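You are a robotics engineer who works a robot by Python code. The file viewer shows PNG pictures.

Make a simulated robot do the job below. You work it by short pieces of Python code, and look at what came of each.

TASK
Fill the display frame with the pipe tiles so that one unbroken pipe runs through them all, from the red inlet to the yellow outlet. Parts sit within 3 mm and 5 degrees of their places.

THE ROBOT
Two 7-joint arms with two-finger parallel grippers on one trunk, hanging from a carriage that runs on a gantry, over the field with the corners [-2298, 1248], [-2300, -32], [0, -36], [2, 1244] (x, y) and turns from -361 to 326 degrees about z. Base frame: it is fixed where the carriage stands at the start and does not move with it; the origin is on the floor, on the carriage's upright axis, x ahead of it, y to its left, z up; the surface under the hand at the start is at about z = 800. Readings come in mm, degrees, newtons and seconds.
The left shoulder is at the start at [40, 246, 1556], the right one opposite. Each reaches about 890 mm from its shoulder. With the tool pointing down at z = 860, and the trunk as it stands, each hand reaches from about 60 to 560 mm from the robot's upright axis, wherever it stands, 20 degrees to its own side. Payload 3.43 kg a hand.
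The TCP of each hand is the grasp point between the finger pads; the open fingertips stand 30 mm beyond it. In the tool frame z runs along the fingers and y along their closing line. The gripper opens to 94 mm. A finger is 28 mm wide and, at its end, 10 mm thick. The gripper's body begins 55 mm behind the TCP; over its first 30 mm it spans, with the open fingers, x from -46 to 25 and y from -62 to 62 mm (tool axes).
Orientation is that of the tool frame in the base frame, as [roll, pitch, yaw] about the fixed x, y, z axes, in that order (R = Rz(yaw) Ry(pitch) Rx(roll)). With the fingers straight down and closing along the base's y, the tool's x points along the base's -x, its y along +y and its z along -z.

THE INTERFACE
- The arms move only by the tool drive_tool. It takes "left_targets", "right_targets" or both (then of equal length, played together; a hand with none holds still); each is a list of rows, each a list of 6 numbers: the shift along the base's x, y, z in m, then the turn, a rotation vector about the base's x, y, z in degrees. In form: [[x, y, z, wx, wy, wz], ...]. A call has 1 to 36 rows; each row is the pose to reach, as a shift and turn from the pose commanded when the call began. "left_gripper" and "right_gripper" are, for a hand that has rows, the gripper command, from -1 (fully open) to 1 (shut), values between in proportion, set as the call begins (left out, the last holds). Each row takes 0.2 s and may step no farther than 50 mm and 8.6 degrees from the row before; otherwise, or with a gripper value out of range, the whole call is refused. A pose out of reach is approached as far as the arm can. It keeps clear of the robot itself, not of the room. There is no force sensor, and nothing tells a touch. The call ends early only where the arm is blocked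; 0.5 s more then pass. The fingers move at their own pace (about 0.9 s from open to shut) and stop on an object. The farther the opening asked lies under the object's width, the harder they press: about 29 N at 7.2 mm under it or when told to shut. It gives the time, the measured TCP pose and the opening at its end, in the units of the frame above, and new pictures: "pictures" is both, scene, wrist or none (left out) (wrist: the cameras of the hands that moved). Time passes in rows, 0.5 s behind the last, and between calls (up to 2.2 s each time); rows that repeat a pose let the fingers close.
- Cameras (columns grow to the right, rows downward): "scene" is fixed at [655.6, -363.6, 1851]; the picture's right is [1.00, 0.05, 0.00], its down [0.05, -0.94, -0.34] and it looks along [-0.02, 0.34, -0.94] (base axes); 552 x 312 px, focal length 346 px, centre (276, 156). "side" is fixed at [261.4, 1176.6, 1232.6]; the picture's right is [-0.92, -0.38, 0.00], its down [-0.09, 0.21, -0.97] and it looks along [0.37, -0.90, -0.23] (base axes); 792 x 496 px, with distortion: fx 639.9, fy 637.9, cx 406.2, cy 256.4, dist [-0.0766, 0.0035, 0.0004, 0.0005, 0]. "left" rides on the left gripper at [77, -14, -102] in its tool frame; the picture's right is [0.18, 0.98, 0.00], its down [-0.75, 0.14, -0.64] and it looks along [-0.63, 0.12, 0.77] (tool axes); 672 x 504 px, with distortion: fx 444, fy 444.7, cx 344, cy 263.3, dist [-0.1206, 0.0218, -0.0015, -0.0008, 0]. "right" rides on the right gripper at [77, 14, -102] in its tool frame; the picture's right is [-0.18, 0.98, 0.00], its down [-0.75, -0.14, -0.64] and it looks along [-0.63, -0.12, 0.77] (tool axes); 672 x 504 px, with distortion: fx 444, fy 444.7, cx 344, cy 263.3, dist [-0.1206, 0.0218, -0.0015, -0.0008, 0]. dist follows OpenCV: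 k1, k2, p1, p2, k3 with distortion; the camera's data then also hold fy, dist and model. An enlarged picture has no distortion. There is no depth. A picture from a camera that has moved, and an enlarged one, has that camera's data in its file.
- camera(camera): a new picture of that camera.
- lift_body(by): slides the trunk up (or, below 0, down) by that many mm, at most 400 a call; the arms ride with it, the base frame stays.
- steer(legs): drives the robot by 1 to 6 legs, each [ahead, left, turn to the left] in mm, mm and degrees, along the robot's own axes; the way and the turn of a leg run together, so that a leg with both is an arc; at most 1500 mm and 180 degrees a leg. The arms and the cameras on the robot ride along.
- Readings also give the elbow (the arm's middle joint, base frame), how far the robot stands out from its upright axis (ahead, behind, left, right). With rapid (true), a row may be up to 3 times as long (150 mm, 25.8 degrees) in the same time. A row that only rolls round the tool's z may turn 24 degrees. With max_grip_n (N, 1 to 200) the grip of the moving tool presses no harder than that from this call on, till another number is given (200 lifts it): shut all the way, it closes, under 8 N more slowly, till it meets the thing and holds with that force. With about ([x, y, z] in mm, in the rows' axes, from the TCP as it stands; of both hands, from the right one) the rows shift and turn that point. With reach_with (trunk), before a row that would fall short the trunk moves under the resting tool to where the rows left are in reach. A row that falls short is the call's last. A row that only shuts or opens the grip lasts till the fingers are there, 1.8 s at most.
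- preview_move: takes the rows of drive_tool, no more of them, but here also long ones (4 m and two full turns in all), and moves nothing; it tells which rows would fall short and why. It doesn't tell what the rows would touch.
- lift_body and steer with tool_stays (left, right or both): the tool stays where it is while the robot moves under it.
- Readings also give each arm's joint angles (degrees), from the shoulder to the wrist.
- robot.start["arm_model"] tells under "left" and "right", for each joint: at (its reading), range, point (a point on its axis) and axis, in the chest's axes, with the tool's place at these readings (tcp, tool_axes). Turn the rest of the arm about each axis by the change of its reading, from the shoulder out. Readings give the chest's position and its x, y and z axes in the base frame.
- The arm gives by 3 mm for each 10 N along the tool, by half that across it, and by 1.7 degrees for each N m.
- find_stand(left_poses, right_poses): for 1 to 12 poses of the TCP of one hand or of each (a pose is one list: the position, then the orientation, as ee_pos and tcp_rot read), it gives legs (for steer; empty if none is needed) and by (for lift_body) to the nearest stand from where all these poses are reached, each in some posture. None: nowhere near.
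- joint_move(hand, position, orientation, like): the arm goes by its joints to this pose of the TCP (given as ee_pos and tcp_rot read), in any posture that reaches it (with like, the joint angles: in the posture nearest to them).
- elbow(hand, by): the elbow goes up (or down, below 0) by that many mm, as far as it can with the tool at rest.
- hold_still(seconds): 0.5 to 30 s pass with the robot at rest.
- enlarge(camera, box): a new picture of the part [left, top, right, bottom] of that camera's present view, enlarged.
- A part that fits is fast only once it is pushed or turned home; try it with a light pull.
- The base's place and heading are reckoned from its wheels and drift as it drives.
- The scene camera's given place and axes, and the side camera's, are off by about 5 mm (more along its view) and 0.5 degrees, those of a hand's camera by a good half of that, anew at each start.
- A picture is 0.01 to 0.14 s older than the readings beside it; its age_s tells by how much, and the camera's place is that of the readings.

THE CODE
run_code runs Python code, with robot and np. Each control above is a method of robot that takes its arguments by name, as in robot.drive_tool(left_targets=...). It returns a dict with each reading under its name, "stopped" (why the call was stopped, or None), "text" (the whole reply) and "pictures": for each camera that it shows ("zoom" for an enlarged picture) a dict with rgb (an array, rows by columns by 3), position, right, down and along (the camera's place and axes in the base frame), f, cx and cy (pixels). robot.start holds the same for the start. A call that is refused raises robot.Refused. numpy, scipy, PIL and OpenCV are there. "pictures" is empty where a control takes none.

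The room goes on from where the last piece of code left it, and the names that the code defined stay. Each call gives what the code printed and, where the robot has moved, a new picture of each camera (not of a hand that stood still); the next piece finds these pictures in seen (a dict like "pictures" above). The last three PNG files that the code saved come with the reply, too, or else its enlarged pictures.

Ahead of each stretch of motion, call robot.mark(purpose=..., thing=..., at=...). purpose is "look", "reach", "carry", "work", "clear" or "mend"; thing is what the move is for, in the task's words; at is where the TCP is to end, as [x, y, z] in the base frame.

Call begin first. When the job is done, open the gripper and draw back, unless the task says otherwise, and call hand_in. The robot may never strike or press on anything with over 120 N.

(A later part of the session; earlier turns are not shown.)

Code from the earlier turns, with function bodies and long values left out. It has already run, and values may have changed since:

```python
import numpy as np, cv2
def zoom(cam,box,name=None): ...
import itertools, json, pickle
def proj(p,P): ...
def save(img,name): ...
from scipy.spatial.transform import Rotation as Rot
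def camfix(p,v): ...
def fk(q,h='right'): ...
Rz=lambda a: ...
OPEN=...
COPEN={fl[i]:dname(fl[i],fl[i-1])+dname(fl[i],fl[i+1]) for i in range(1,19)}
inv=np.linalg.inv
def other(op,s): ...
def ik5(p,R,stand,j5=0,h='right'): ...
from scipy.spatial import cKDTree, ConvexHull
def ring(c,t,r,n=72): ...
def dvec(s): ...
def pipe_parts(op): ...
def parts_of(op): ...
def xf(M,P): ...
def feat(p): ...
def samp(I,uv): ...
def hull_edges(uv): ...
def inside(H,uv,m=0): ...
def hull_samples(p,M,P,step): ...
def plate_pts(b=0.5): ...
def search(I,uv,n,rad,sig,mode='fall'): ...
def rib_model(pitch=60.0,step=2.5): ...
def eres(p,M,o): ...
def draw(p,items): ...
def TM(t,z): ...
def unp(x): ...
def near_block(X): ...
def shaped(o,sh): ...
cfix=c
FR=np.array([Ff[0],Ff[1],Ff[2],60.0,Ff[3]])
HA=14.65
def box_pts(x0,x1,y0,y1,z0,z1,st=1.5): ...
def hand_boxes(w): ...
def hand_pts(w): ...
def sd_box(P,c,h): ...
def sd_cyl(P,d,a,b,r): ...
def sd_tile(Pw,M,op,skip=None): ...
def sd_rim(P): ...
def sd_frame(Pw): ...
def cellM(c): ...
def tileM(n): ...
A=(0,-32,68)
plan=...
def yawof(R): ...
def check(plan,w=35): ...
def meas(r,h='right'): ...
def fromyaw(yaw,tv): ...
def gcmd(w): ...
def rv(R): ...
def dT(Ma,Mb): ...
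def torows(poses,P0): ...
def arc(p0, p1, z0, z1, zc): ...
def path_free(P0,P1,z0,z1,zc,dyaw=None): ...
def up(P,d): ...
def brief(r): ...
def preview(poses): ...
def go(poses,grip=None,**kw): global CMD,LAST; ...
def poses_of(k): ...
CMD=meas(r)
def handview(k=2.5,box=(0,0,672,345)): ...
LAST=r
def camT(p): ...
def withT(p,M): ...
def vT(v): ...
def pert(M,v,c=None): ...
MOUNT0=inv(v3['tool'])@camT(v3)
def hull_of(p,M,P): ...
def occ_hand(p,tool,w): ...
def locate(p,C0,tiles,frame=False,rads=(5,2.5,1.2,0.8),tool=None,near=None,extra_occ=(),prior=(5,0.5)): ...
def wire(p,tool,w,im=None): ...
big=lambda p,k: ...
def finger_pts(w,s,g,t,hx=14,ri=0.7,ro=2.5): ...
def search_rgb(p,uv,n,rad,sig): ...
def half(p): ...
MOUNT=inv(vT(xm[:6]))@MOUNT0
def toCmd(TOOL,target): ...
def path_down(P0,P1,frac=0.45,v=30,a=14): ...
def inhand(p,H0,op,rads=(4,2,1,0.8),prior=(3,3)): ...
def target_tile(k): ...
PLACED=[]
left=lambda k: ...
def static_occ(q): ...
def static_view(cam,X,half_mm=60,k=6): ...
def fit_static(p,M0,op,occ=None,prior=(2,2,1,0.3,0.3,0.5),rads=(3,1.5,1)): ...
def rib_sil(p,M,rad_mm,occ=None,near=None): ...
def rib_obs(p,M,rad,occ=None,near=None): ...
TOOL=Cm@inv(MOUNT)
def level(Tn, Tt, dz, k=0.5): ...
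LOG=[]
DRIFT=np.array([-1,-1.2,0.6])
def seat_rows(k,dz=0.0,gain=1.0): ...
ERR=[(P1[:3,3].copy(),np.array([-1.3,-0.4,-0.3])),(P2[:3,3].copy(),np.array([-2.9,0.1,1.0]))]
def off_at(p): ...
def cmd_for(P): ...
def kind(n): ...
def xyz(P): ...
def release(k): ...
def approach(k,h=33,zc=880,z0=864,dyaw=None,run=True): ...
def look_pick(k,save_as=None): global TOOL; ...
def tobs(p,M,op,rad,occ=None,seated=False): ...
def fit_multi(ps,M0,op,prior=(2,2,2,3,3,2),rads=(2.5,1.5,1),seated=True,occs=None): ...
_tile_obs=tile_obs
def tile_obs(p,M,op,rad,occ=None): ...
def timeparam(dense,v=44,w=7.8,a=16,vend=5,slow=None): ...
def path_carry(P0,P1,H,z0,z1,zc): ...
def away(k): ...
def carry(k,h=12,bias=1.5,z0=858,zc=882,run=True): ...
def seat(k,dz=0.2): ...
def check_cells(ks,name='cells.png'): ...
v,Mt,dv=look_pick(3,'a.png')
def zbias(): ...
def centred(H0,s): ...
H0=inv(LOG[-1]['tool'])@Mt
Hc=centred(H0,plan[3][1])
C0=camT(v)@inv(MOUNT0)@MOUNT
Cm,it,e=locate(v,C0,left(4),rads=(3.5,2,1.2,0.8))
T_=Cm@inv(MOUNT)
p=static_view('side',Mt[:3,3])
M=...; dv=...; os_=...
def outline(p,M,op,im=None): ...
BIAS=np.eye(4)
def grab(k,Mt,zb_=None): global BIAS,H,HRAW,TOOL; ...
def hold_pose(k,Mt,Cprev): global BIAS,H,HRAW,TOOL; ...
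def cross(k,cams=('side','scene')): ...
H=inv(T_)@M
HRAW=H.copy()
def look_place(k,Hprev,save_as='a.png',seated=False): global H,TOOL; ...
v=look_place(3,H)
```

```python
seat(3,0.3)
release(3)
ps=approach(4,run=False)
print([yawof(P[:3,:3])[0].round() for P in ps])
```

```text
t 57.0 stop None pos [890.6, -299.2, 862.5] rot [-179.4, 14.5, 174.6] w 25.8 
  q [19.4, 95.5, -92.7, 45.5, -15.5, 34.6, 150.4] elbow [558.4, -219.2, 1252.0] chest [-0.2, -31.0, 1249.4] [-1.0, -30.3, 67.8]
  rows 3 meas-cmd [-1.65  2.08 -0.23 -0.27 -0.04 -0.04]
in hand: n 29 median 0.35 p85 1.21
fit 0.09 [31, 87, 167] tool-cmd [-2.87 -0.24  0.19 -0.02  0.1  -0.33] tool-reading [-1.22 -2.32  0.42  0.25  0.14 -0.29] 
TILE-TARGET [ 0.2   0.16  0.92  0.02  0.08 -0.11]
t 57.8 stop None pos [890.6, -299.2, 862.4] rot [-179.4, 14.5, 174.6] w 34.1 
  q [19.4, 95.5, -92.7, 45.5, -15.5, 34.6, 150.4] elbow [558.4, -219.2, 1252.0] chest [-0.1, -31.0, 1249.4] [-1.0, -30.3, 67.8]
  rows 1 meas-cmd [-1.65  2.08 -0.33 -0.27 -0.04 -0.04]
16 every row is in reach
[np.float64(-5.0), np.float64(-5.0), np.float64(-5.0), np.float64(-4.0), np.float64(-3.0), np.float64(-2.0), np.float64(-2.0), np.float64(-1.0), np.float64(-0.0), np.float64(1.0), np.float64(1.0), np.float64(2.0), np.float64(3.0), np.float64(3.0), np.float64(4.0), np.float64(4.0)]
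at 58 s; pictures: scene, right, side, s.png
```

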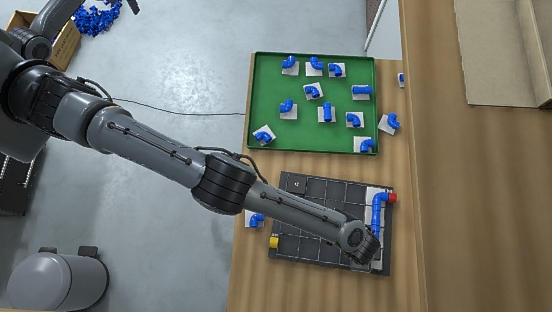

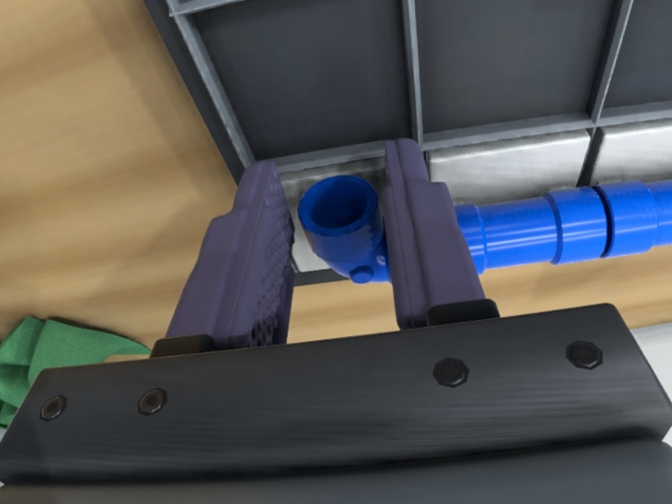

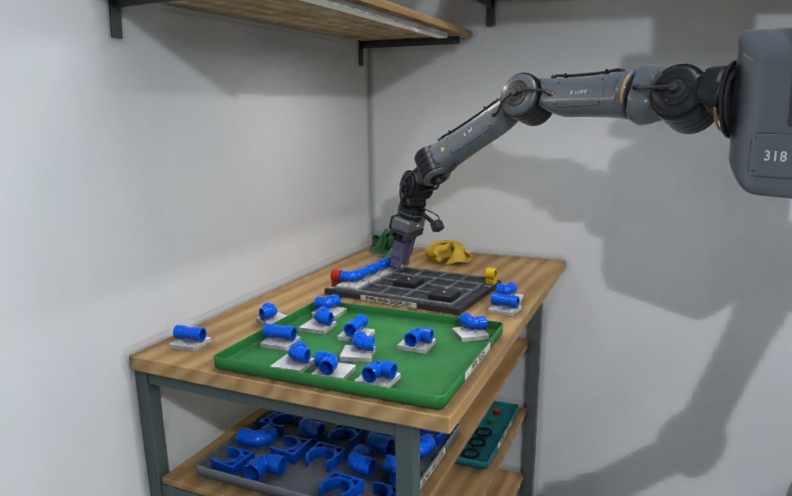

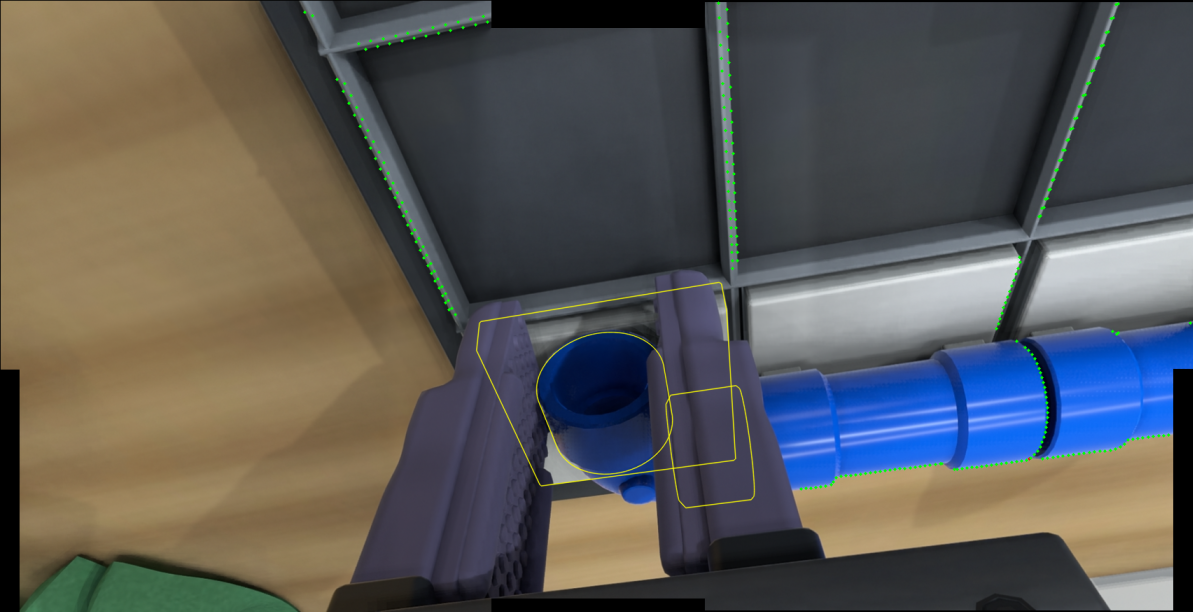

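```python
approach(4,zc=885)
v,Mt,dv=look_pick(4,'a.png')
m=check_cells([3])
```

```text
16 every row is in reach
t 61.5 stop None pos [876.2, 233.2, 881.3] rot [180.0, 28.0, -176.7] w 34.1 
  q [55.1, 50.8, -35.6, 34.5, -53.0, -45.5, 105.4] elbow [553.3, 6.5, 1138.5] chest [-0.1, -31.1, 1249.2] [-1.0, -30.3, 67.8]
  rows 16 meas-cmd [-2.98  1.97 -1.61  0.   -0.   -0.22]
fit 0.1 636 tool-cmd [-3.31  0.6  -0.33  0.01 -0.14 -0.36] tool-reading [-0.33 -1.38  1.28  0.01 -0.14 -0.14] 
tile vs map [ 0.02  0.03 -0.01  0.   -0.   -0.01] 248 tool-target [-1.24  1.4  32.82  0.01 -0.14 -0.36]
cell (4, 3) dx dy dz [ 0.    0.53 -0.13] rot [-0.12  0.34 -0.18] [224, 80] 0.17
at 61 s; pictures: scene, right, side, a.png, cells.png
```

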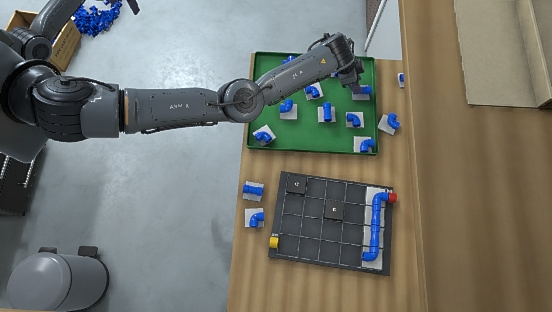

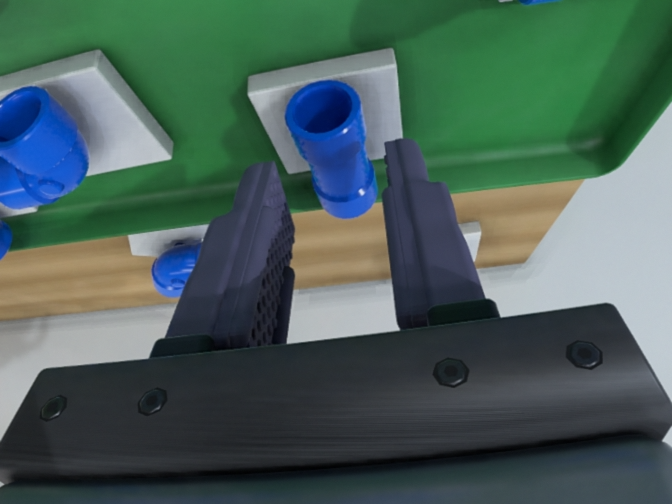

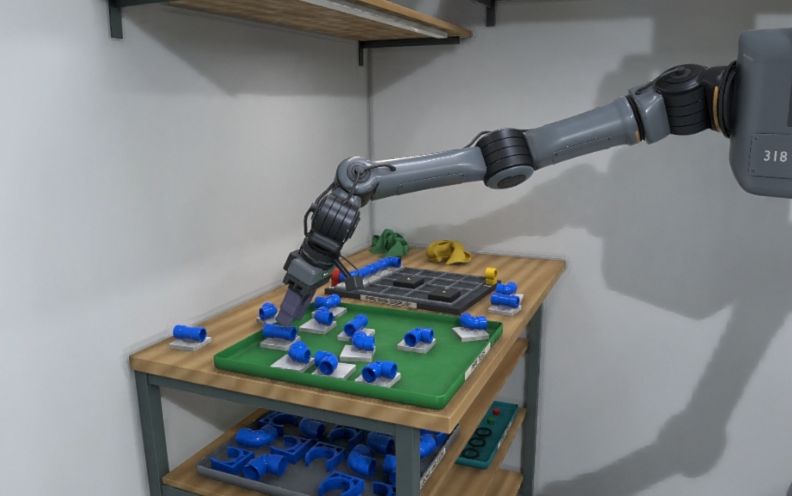

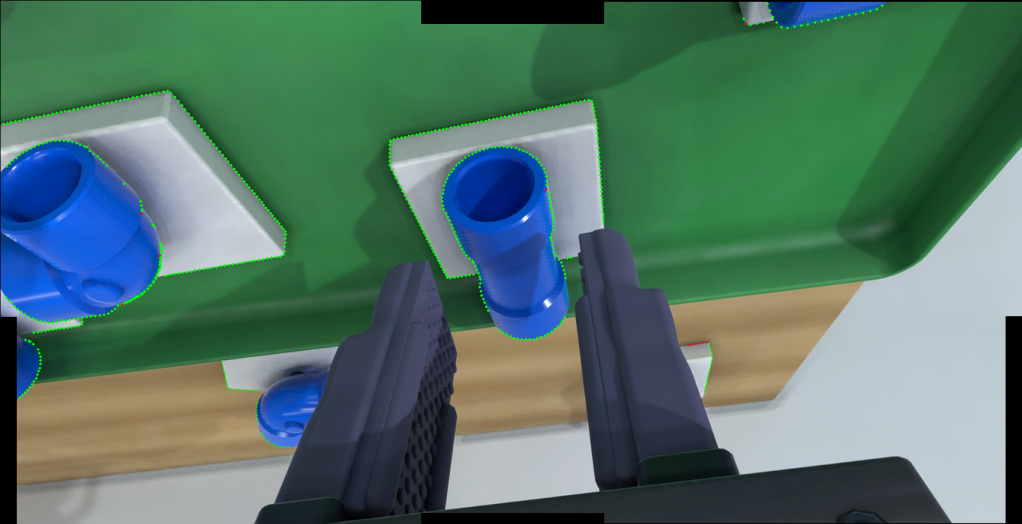

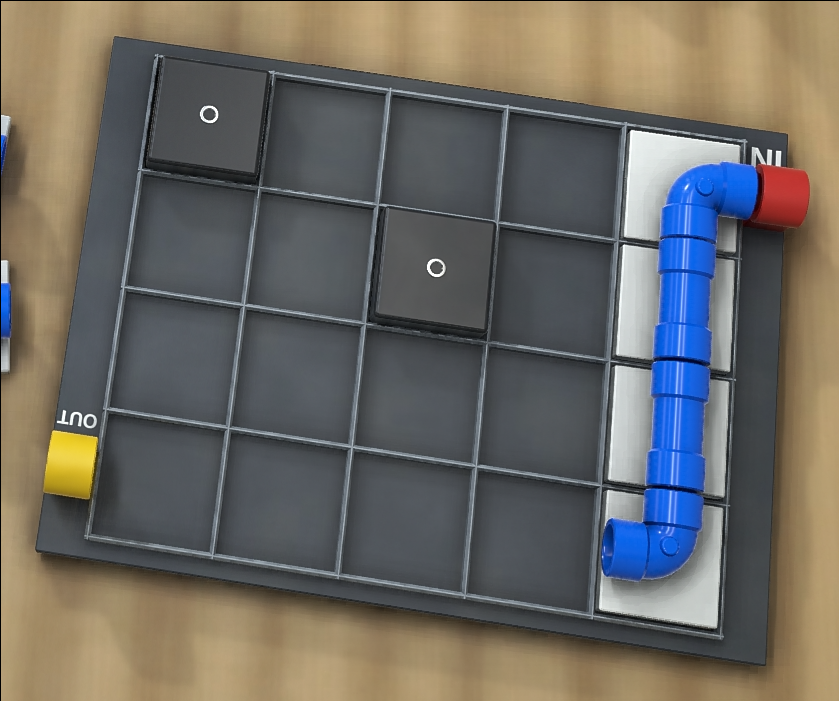

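```python
p=half(camfix(zoom('side',[265,215,397,335]),cfix['D']));im=p['rgb'].copy()
for P,col in [(np.array(list(itertools.product((68,104),(-4,32),(-130,-92))),float),(255,255,0)),(np.array(list(itertools.product((-46,25),(-50,50),(-85,-55))),float),(255,0,0))]:
    uv=proj(p,xf(TOOL,P));cv2.polylines(im,[np.int32(uv[ConvexHull(uv).vertices])],True,col,1)
save(im,'c.png')
grab(4,Mt)
v=carry(4,bias=1.0,zc=886);cross(4)
save(im,'c2.png')
```

```text
t 62.4 stop None pos [878.8, 230.5, 850.7] rot [179.9, 27.9, -176.2] w 34.1 
  q [54.3, 48.5, -36.7, 29.3, -47.2, -42.3, 100.7] elbow [547.5, 11.4, 1129.1] chest [-0.1, -31.0, 1249.2] [-1.0, -30.3, 67.8]
  rows 3 meas-cmd [-1.63  0.64  0.33  0.09 -0.03 -0.02]
fit 0.11 438 tool-cmd [-2.26  0.07  0.23  0.06 -0.27 -0.19] tool-reading [-0.63 -0.57 -0.11 -0.03 -0.24 -0.16] 
tile vs map [ 0.11  0.04 -0.01 -0.   -0.    0.08] 132 tool-target [ 1.07 -0.49  0.83  0.05 -0.13  0.16]
t 63.4 stop None pos [878.9, 230.3, 850.7] rot [179.9, 27.9, -176.2] w 25.7 
  q [54.3, 48.5, -36.7, 29.3, -47.1, -42.2, 100.7] elbow [547.5, 11.4, 1129.1] chest [-0.1, -31.0, 1249.2] [-1.0, -30.3, 67.8]
  rows 1 meas-cmd [-1.53  0.44  0.33  0.09 -0.03 -0.02]
hand moved [ 0.15 -0.23 -0.11 -0.   -0.01 -0.03] 335
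tile moved [ 0.28 -0.54 -0.   -0.   -0.    0.76] vs centred [ 0.24  0.19 -0.   -0.   -0.    0.61] 120 res 0.07
19 every row is in reach
t 67.6 stop None pos [834.3, -296.1, 874.1] rot [179.8, 28.4, 173.8] w 25.7 
  q [18.9, 110.1, -99.8, 79.1, 0.7, 3.6, 158.4] elbow [535.1, -241.2, 1332.8] chest [0.4, -30.0, 1251.1] [-1.0, -30.3, 67.8]
  rows 19 meas-cmd [-1.59 -0.16 -0.5   0.11 -0.27  0.1 ]
in hand: n 48 median 0.05 p85 0.14
fit 0.1 [3, 83, 78, 258] tool-cmd [-3.64 -1.15 -0.63  0.2  -0.39 -0.13] tool-reading [-2.05 -0.99 -0.13  0.09 -0.12 -0.23] 
TILE-TARGET [-1.41 -0.47 11.8   0.2  -0.39 -0.13]
side says [ 0.16 -0.07  0.09  0.44  0.01  0.92] 140
scene says [-0.11 -0.14 -0.   -0.   -0.    0.05] 93
at 68 s; pictures: scene, right, side, a.png, x.png, c2.png
```

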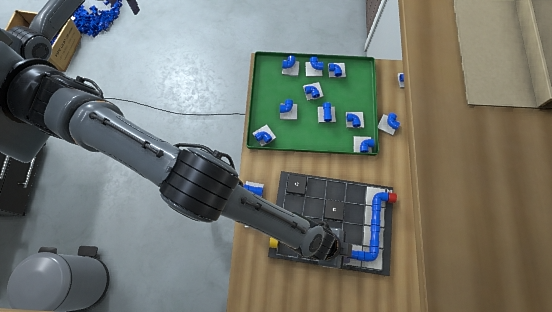

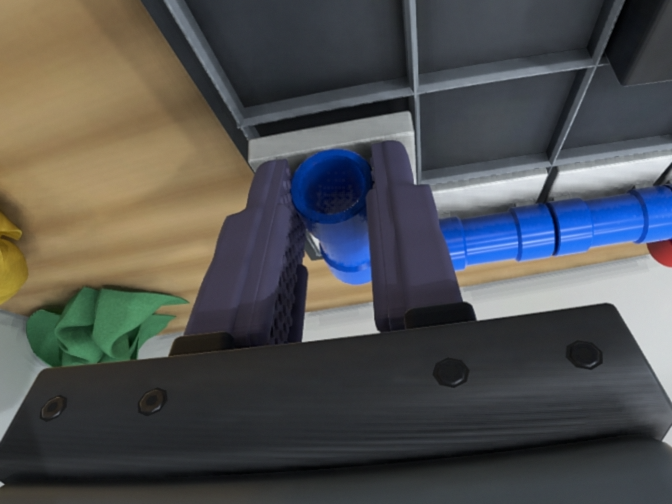

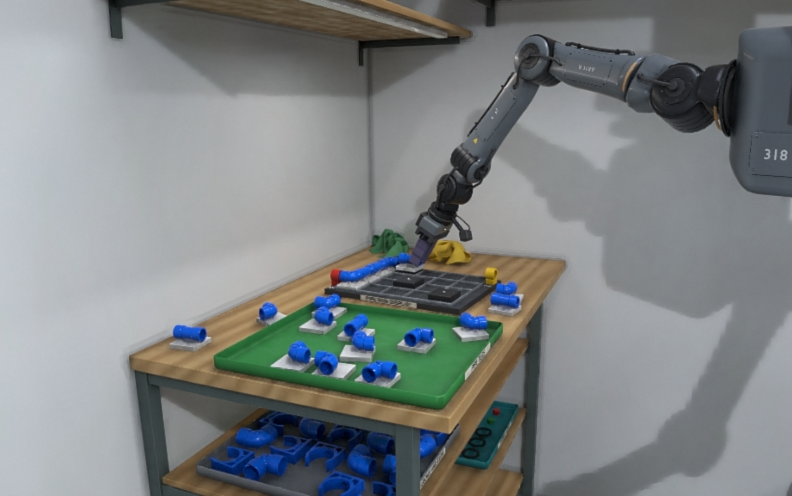

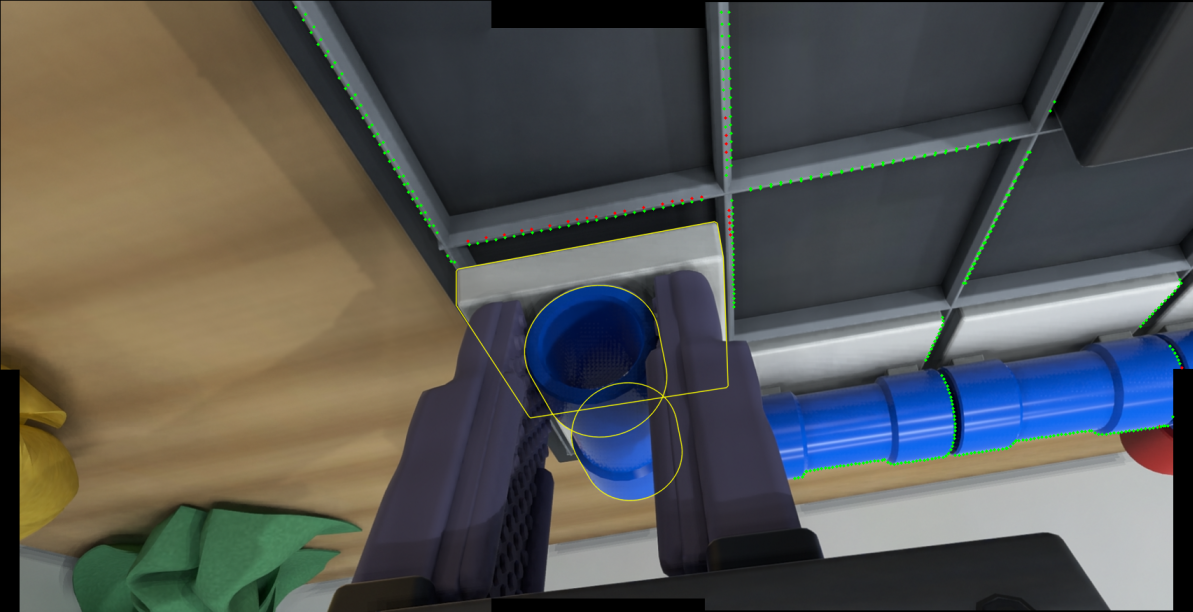

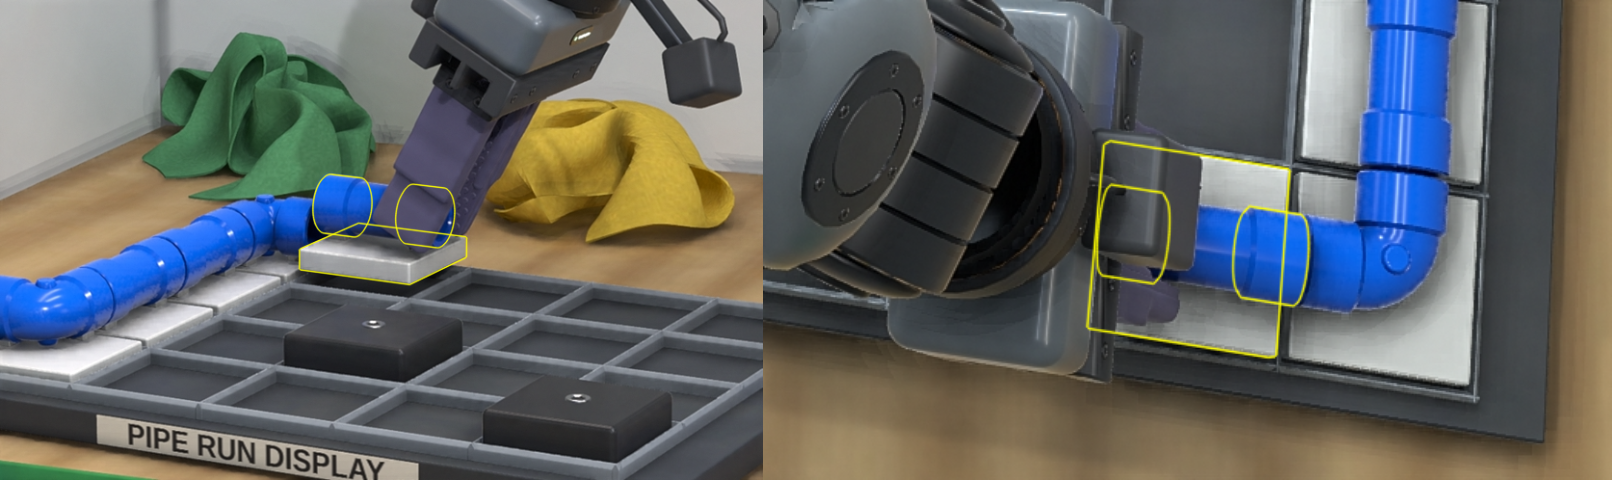

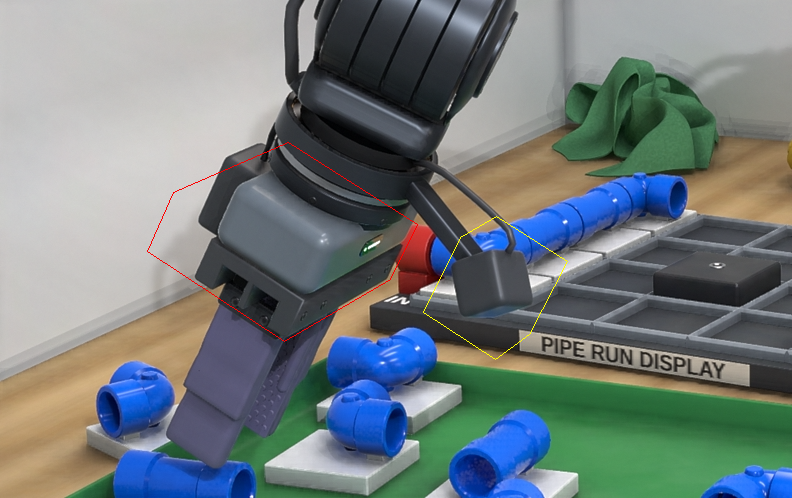

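```python
seat(4,0.2)
release(4);approach(5,zc=885)
v,Mt,dv=look_pick(5,'a.png')
m=check_cells([4])
```

```text
t 68.5 stop None pos [835.9, -295.3, 860.8] rot [179.8, 27.9, 173.8] w 25.7 
  q [19.1, 108.1, -100.2, 77.0, 0.7, 4.3, 158.7] elbow [537.2, -240.6, 1324.9] chest [0.4, -29.9, 1251.1] [-1.0, -30.3, 67.8]
  rows 3 meas-cmd [-1.51  0.19 -2.31  0.27  0.03 -0.04]
in hand: n 44 median 0.07 p85 0.17
fit 0.09 [65, 77, 29, 215] tool-cmd [-2.89 -0.94 -0.48  0.31 -0.   -0.25] tool-reading [-1.38 -1.13  1.82  0.04 -0.03 -0.21] 
TILE-TARGET [ 0.5   0.22  0.12  0.21  0.2  -0.11]
t 69.3 stop None pos [836.0, -295.2, 861.0] rot [-179.6, 27.8, 174.0] w 33.9 
  q [18.9, 108.2, -99.8, 77.2, 0.0, 3.9, 158.4] elbow [537.2, -240.6, 1324.9] chest [0.5, -30.0, 1251.1] [-1.0, -30.3, 67.8]
  rows 1 meas-cmd [-1.41  0.29 -2.11 -0.25  0.18 -0.12]
19 every row is in reach
t 74.0 stop None pos [640.3, 321.1, 881.3] rot [-180.0, 0.1, 177.3] w 33.9 
  q [77.9, 47.1, -87.6, 55.4, -80.1, -3.3, 168.3] elbow [549.0, 55.8, 1200.4] chest [0.5, -30.0, 1251.6] [-1.0, -30.3, 67.8]
  rows 19 meas-cmd [-1.58  1.61 -0.41 -0.   -0.1   0.22]
fit 0.06 414 tool-cmd [-1.84 -0.42  0.99  0.07 -0.53  0.17] tool-reading [-0.26 -2.03  1.41  0.08 -0.43 -0.05] 
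tile vs map [ 0.    0.01 -0.    0.   -0.   -0.03] 199 tool-target [-0.41  0.27 34.25  0.07 -0.53  0.17]
cell (3, 3) dx dy dz [ 0.63  0.22 -0.43] rot [-0.12  1.03 -0.06] [201, 21] 0.1
at 74 s; pictures: scene, right, side, s.png, a.png, cells.png
```

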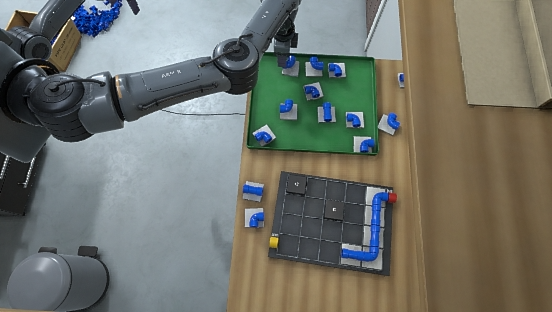

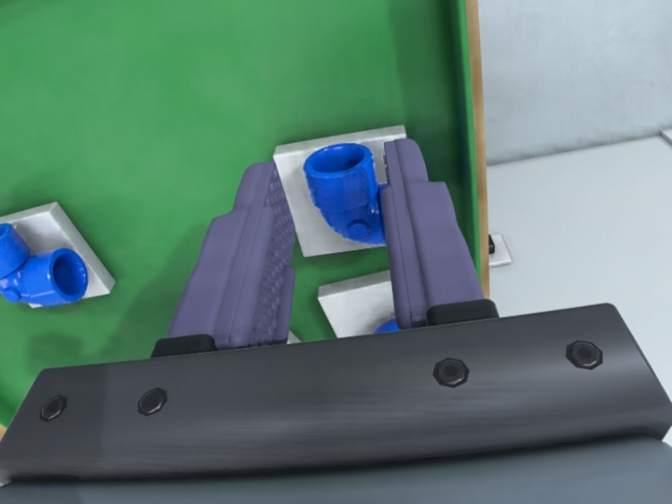

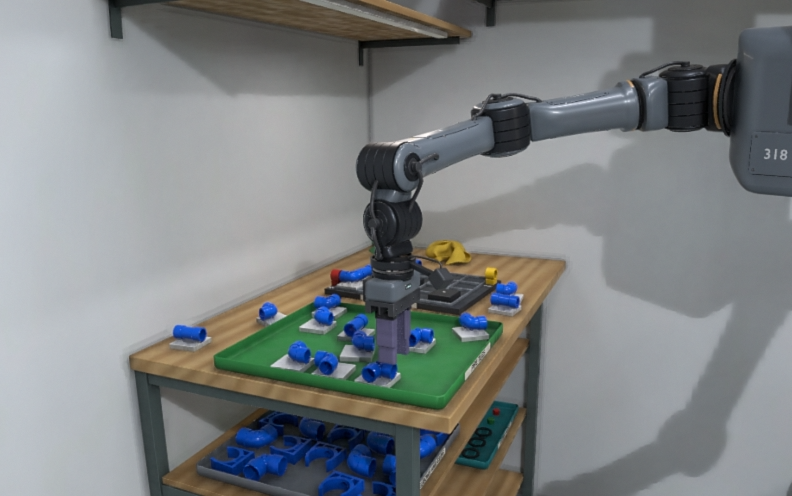

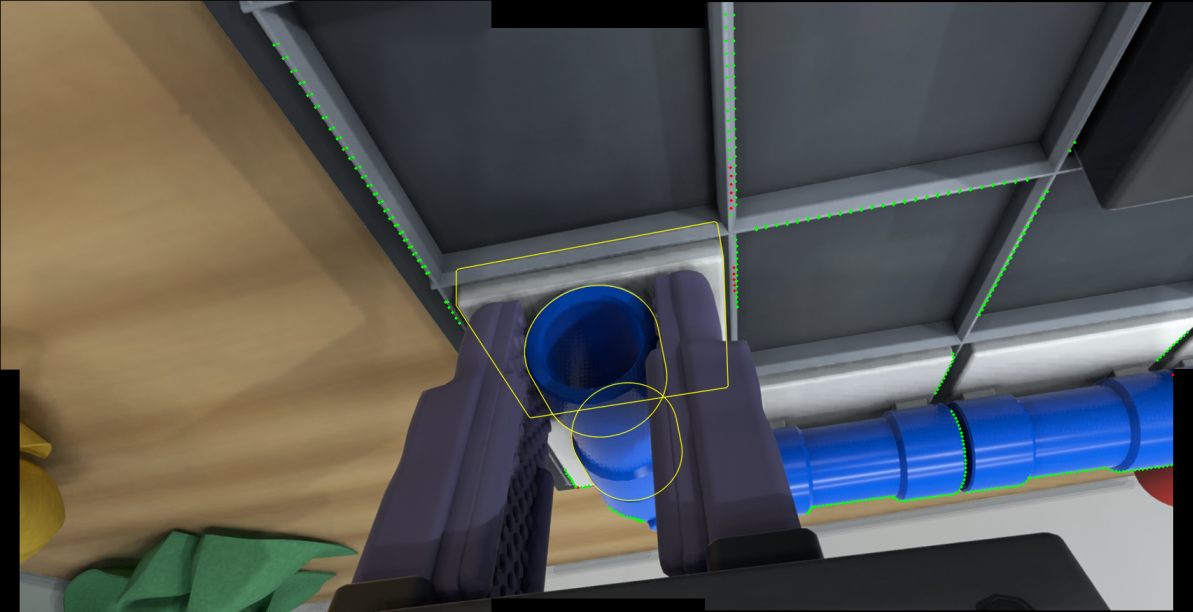

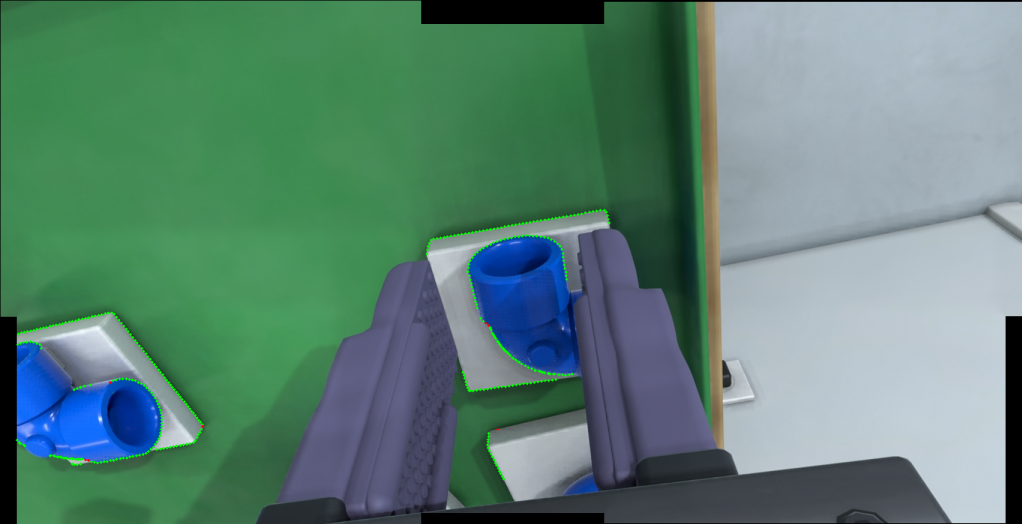

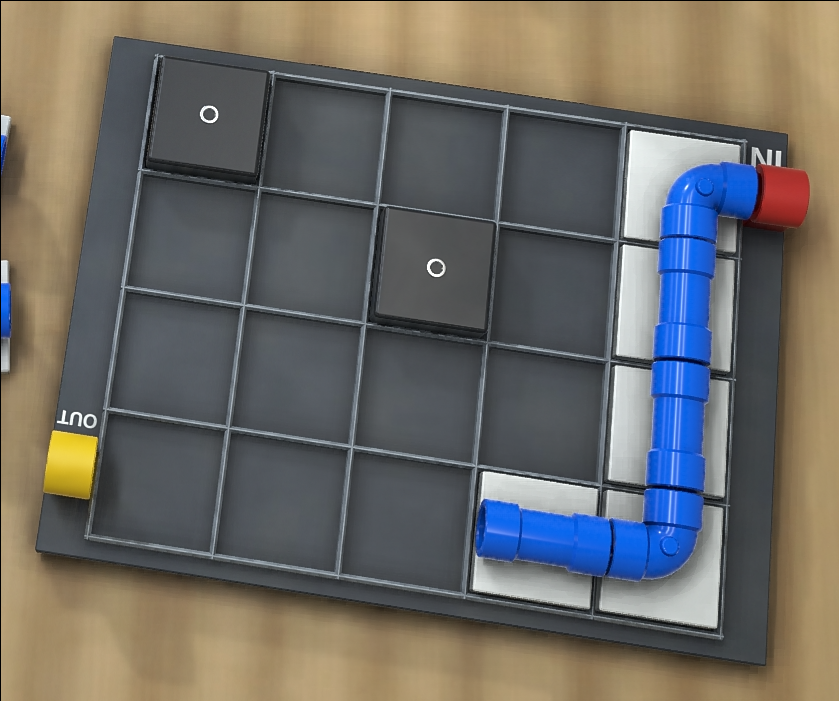

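```python
def preview_cycle(k,zc=886):
    P1,P2=poses_of(k);Hn=inv(P1)@tileM(plan[k][0])
    ps=[cmd_for(P1)]+path_carry(cmd_for(P1),cmd_for(up(P2,12)),Hn,858,872,zc)+[cmd_for(up(P2,-2))]
    t=preview(ps);print(len(ps),t);return 'every row is in reach' in t
preview_cycle(5)
```

```text
23 right hand would fall short: row 4, 5, 6, 7, 8, 9, 10, 11, 12, 13, 14, 15, 16, 17, 18, 19, 20, 21, 22, 23 (row 4: joint 5, 7 at its end (1 is at the shoulder); short by 17.0 mm and 2.0 degrees; another posture of the arm reaches the last pose; with reach_with the robot looks for a place from which the rows are in reach)
at 74 s; pictures: scene, side
```

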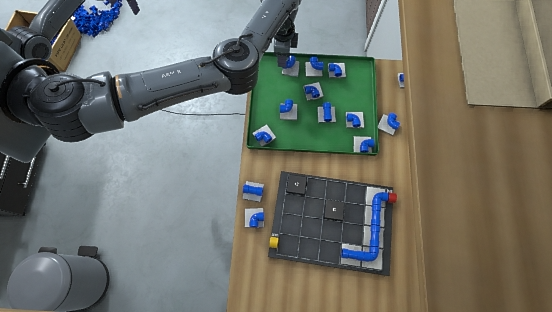

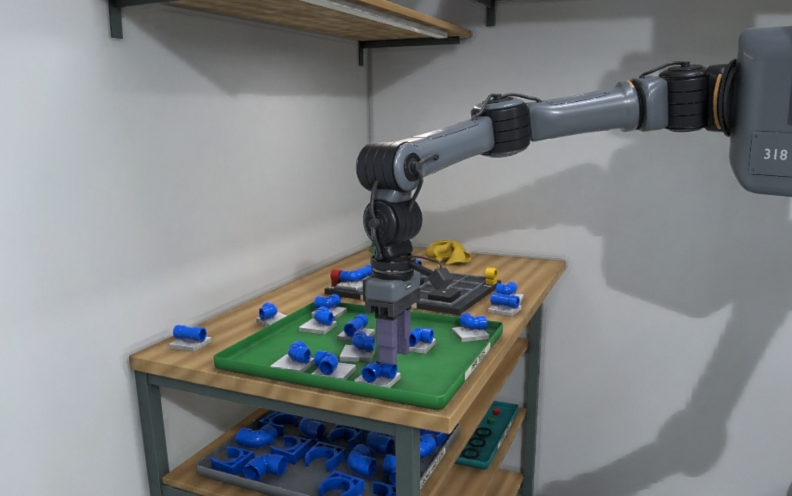

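```python
def selfmotion(q0,sgn,n=140,step=3.0):
    q=np.array(q0,float);P0,R0,pts,_=fk(q);out=[];vp=None
    for i in range(n):
        for _ in range(3):
            P,Rr,pts,axs=fk(q);J=np.vstack([np.cross(axs,P-pts).T,200*axs.T])
            q+=np.degrees(np.linalg.pinv(J,1e-4)@np.r_[P0-P,200*Rot.from_matrix(R0@Rr.T).as_rotvec()])
        out.append(np.r_[q,pts[3][2]]);v=np.linalg.svd(J)[2][-1]
        if vp is None: v*=sgn*np.sign(np.cross(axs[:3],pts[3]-pts[:3])[:,2]@v[:3])
        else: v*=np.sign(v@vp)
        vp=v;q=q+step*v
    return np.array(out)
qn=LAST['right_joint angles']
print(selfmotion(qn,-1)[::6].round())
print(selfmotion(qn,1,60)[::6].round())
```

```text
[[  78.   47.  -88.   55.  -80.   -3.  168.  -52.]
 [  72.   46.  -74.   53.  -85.  -12.  165.  -71.]
 [  67.   45.  -61.   50.  -89.  -21.  162.  -89.]
 [  62.   42.  -48.   48.  -92.  -30.  159. -107.]
 [  58.   39.  -35.   45.  -96.  -41.  156. -122.]
 [  56.   36.  -22.   42.  -99.  -52.  154. -134.]
 [  54.   32.  -10.   39. -102.  -63.  152. -144.]
 [  54.   29.    2.   36. -105.  -75.  151. -149.]
 [  55.   25.   14.   32. -108.  -88.  150. -150.]
 [  56.   23.   25.   27. -111. -100.  149. -146.]
 [  59.   21.   36.   22. -113. -113.  149. -139.]
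 [  61.   21.   47.   16. -114. -125.  147. -133.]
 [  62.   20.   59.   12. -115. -138.  146. -130.]
 [  63.   20.   71.    8. -114. -151.  143. -131.]
 [  63.   19.   84.    7. -114. -163.  140. -136.]
 [  64.   17.   96.    8. -114. -175.  136. -140.]
 [  65.   13.  100.   16. -114. -177.  130. -141.]
 [  64.   11.   90.   24. -112. -165.  128. -145.]
 [  61.   10.   79.   31. -109. -153.  128. -155.]
 [  58.    9.   68.   37. -104. -141.  126. -167.]
 [  54.    9.   59.   43.  -98. -131.  122. -183.]
 [  50.    9.   51.   50.  -89. -122.  116. -200.]
 [  46.    8.   46.   57.  -78. -117.  107. -216.]
 [  42.    8.   41.   62.  -65. -114.   97. -231.]]
[[  78.   47.  -88.   55.  -80.   -3.  168.  -52.]
 [  84.   47. -101.   58.  -75.    4.  172.  -32.]
 [  90.   46. -114.   61.  -69.   11.  177.  -11.]
 [  96.   44. -127.   63.  -62.   18.  182.   10.]
 [ 102.   42. -139.   66.  -54.   23.  189.   30.]
 [ 106.   38. -150.   69.  -45.   28.  196.   49.]
 [ 109.   34. -161.   71.  -35.   32.  203.   66.]
 [ 111.   30. -171.   73.  -24.   35.  211.   79.]
 [ 112.   25. -180.   74.  -12.   36.  220.   88.]
 [ 112.   20. -189.   74.    0.   37.  229.   90.]]
at 74 s; pictures: none, as the robot has not moved
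```

```python
plan[5]=(2,'W',(3,0),'S',30,0,0,1,11,A,1250)
plan[6]=(10,'W',(2,3),'N',30,0,0,0,11,A,1250)
plan[7]=(14,'E',(2,2),'E',32,22,0,1,5,A,1250)
plan[8]=(7,'W',(3,2),'N',30,0,0,0,11,A,1250)
plan[9]=(11,'N',(3,1),'N',12.5,0,0,0,11,A,1250)
def away(k):
    c=plan[k][2];occ=[q[2] for q in plan[:k]]+[(5,0),(-1,3)];d=np.zeros(3)
    for s in COPEN[c]:
        u=dvec(s)
        if (c[0]+int(u[0]),c[1]-int(u[1])) in occ: d-=u
    return Rz(FR[2])@d
def check2(ks,w=36.5):
    HP=hand_pts(w)
    for k in ks:
        n,s,c,cs,ss,pi,ro,fp,L,st,hz=plan[k];P1,P2=poses_of(k)
        sweep=lambda P:np.vstack([xf(P,HP)+[0,0,d] for d in(0,8,16)])
        X1,X2=sweep(P1),sweep(P2);own=sd_tile(X1,tileM(n),OPEN[n],s)
        nb=min([99]+[min(sd_tile(X1,tileM(q[0]),OPEN[q[0]]).values()) for q in plan[k+1:]])
        nc=min([99]+[min(sd_tile(X2,cellM(q[2]),COPEN[q[2]]).values()) for q in plan[:k]])
        print(k,n,c,'ok' if other(OPEN[n],s)==other(COPEN[c],cs) else 'WRONG','plate %.1f sock %.1f nb %.1f rim %.1f | cell nb %.1f frame %.1f'%(own['plate'],own['sock'],nb,sd_rim(X1),nc,sd_frame(X2)),'yaw',round(yawof(P1[:3,:3])[0]),round(yawof(P2[:3,:3])[0]),away(k))
check2(range(5,10))
def chain(k0,k1,first=True,dyaws={},step=3,P0=None):
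    ps=[];P=CMD if P0 is None else P0
    for k in range(k0,k1+1):
        P1,P2=poses_of(k);Hn=inv(P1)@tileM(plan[k][0])
        if not(first and k==k0): a=path_free(P,cmd_for(up(P1,33)),864,880,885,dyaws.get(k));ps+=a[1::step]
        b=path_carry(cmd_for(P1),cmd_for(up(P2,12)),Hn,858,872,886)
        ps+=[cmd_for(P1)]+b[1:-2:step]+[cmd_for(up(P2,-1))];P=cmd_for(P2)
    return ps
ps=chain(5,6);print(len(ps),preview(ps))
```

```text
5 2 (3, 0) ok plate 3.6 sock 2.7 nb 64.9 rim 18.8 | cell nb 5.4 frame 4.3 yaw -3 84 [0. 0. 0.]
6 10 (2, 3) ok plate 3.6 sock 2.7 nb 35.0 rim 80.6 | cell nb 3.9 frame 6.9 yaw -180 84 [-1.   0.1  0. ]
7 14 (2, 2) ok plate 4.8 sock 2.4 nb 32.9 rim 0.6 | cell nb 2.7 frame 4.2 yaw -179 174 [0.1 1.  0. ]
8 7 (3, 2) ok plate 3.6 sock 2.7 nb 35.3 rim 110.6 | cell nb 3.9 frame 4.2 yaw -163 84 [ 1.  -0.1  0. ]
9 11 (3, 1) ok plate 3.6 sock 12.1 nb 30.6 rim 122.3 | cell nb 5.4 frame 4.2 yaw 94 84 [0. 0. 0.]
22 every row is in reach
at 74 s; pictures: scene, side
```

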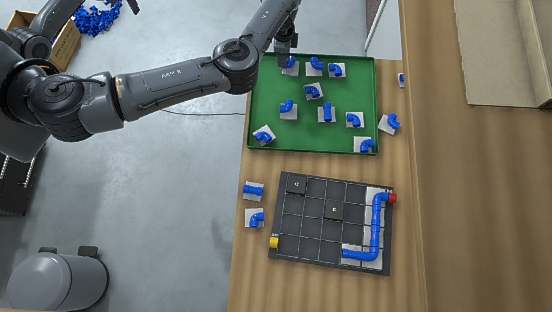

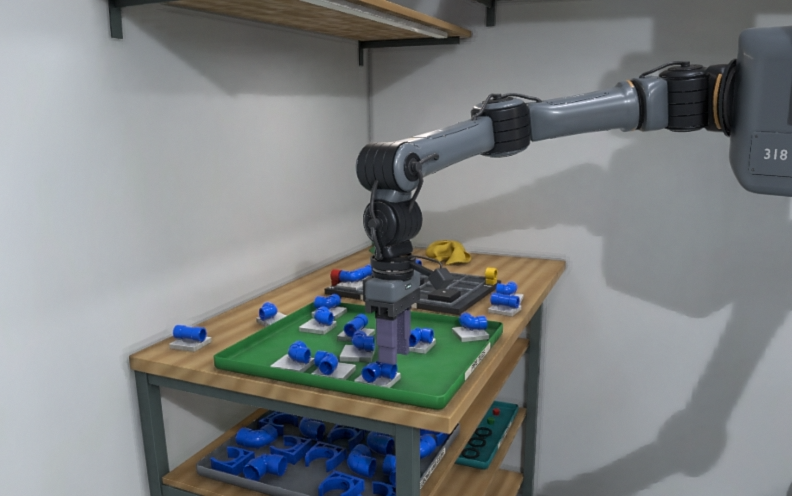

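```python
grab(5,Mt)
v=carry(5,bias=1.0,zc=886);cross(5)
```

```text
t 74.9 stop None pos [641.4, 320.0, 846.5] rot [-179.7, -0.2, 176.8] w 33.9 
  q [74.6, 44.7, -87.9, 50.6, -76.5, -2.6, 166.3] elbow [540.2, 66.0, 1182.6] chest [0.5, -30.0, 1251.6] [-1.0, -30.3, 67.8]
  rows 3 meas-cmd [-0.9   0.75 -2.04 -0.22 -0.31 -0.09]
fit 0.07 221 tool-cmd [-1.21  0.66 -0.65  0.06 -0.53 -0.23] tool-reading [-0.31 -0.1   1.39  0.28 -0.22 -0.15] 
tile vs map [ 0.01 -0.02  0.   -0.   -0.   -0.23] 122 tool-target [ 0.64  1.1  -0.57 -0.01 -0.   -0.43]
t 75.7 stop None pos [641.4, 321.7, 847.4] rot [-179.7, -0.2, 176.8] w 25.9 
  q [74.6, 44.8, -87.9, 50.8, -76.6, -2.7, 166.3] elbow [540.2, 66.0, 1182.6] chest [0.5, -29.9, 1251.6] [-1.0, -30.3, 67.8]
  rows 1 meas-cmd [-0.9   2.45 -1.14 -0.22 -0.31 -0.09]
hand moved [-0.22  0.46  1.08  0.01 -0.01 -0.01] 103
tile moved [ 0.25  1.02  0.    0.   -0.   -0.55] vs centred [ 0.18 -0.32  0.    0.   -0.   -0.14] 85 res 0.05
19 every row is in reach
t 80.0 stop None pos [882.4, -149.0, 871.6] rot [-179.9, 0.0, -95.6] w 25.9 
  q [71.4, 73.3, -127.7, 19.8, -57.2, 47.7, 36.7] elbow [577.7, -106.3, 1195.2] chest [-0.2, -31.0, 1251.7] [-1.0, -30.3, 67.8]
  rows 19 meas-cmd [-0.5   1.14 -0.66 -0.03 -0.09 -0.15]
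in hand: n 58 median 0.07 p85 0.20
fit 0.06 [53, 96, 51, 202] tool-cmd [-3.13 -0.47  0.08  0.05  0.05 -0.35] tool-reading [-2.63 -1.61  0.74  0.08  0.15 -0.19] 
TILE-TARGET [-0.08 -0.21 11.51  0.05  0.05 -0.35]
side says [-0.06 -0.05 -0.    0.44  0.25  0.04] 211
scene says [0. 0. 0. 0. 0. 0.] 0
at 80 s; pictures: scene, right, side, g.png, a.png, x.png
```

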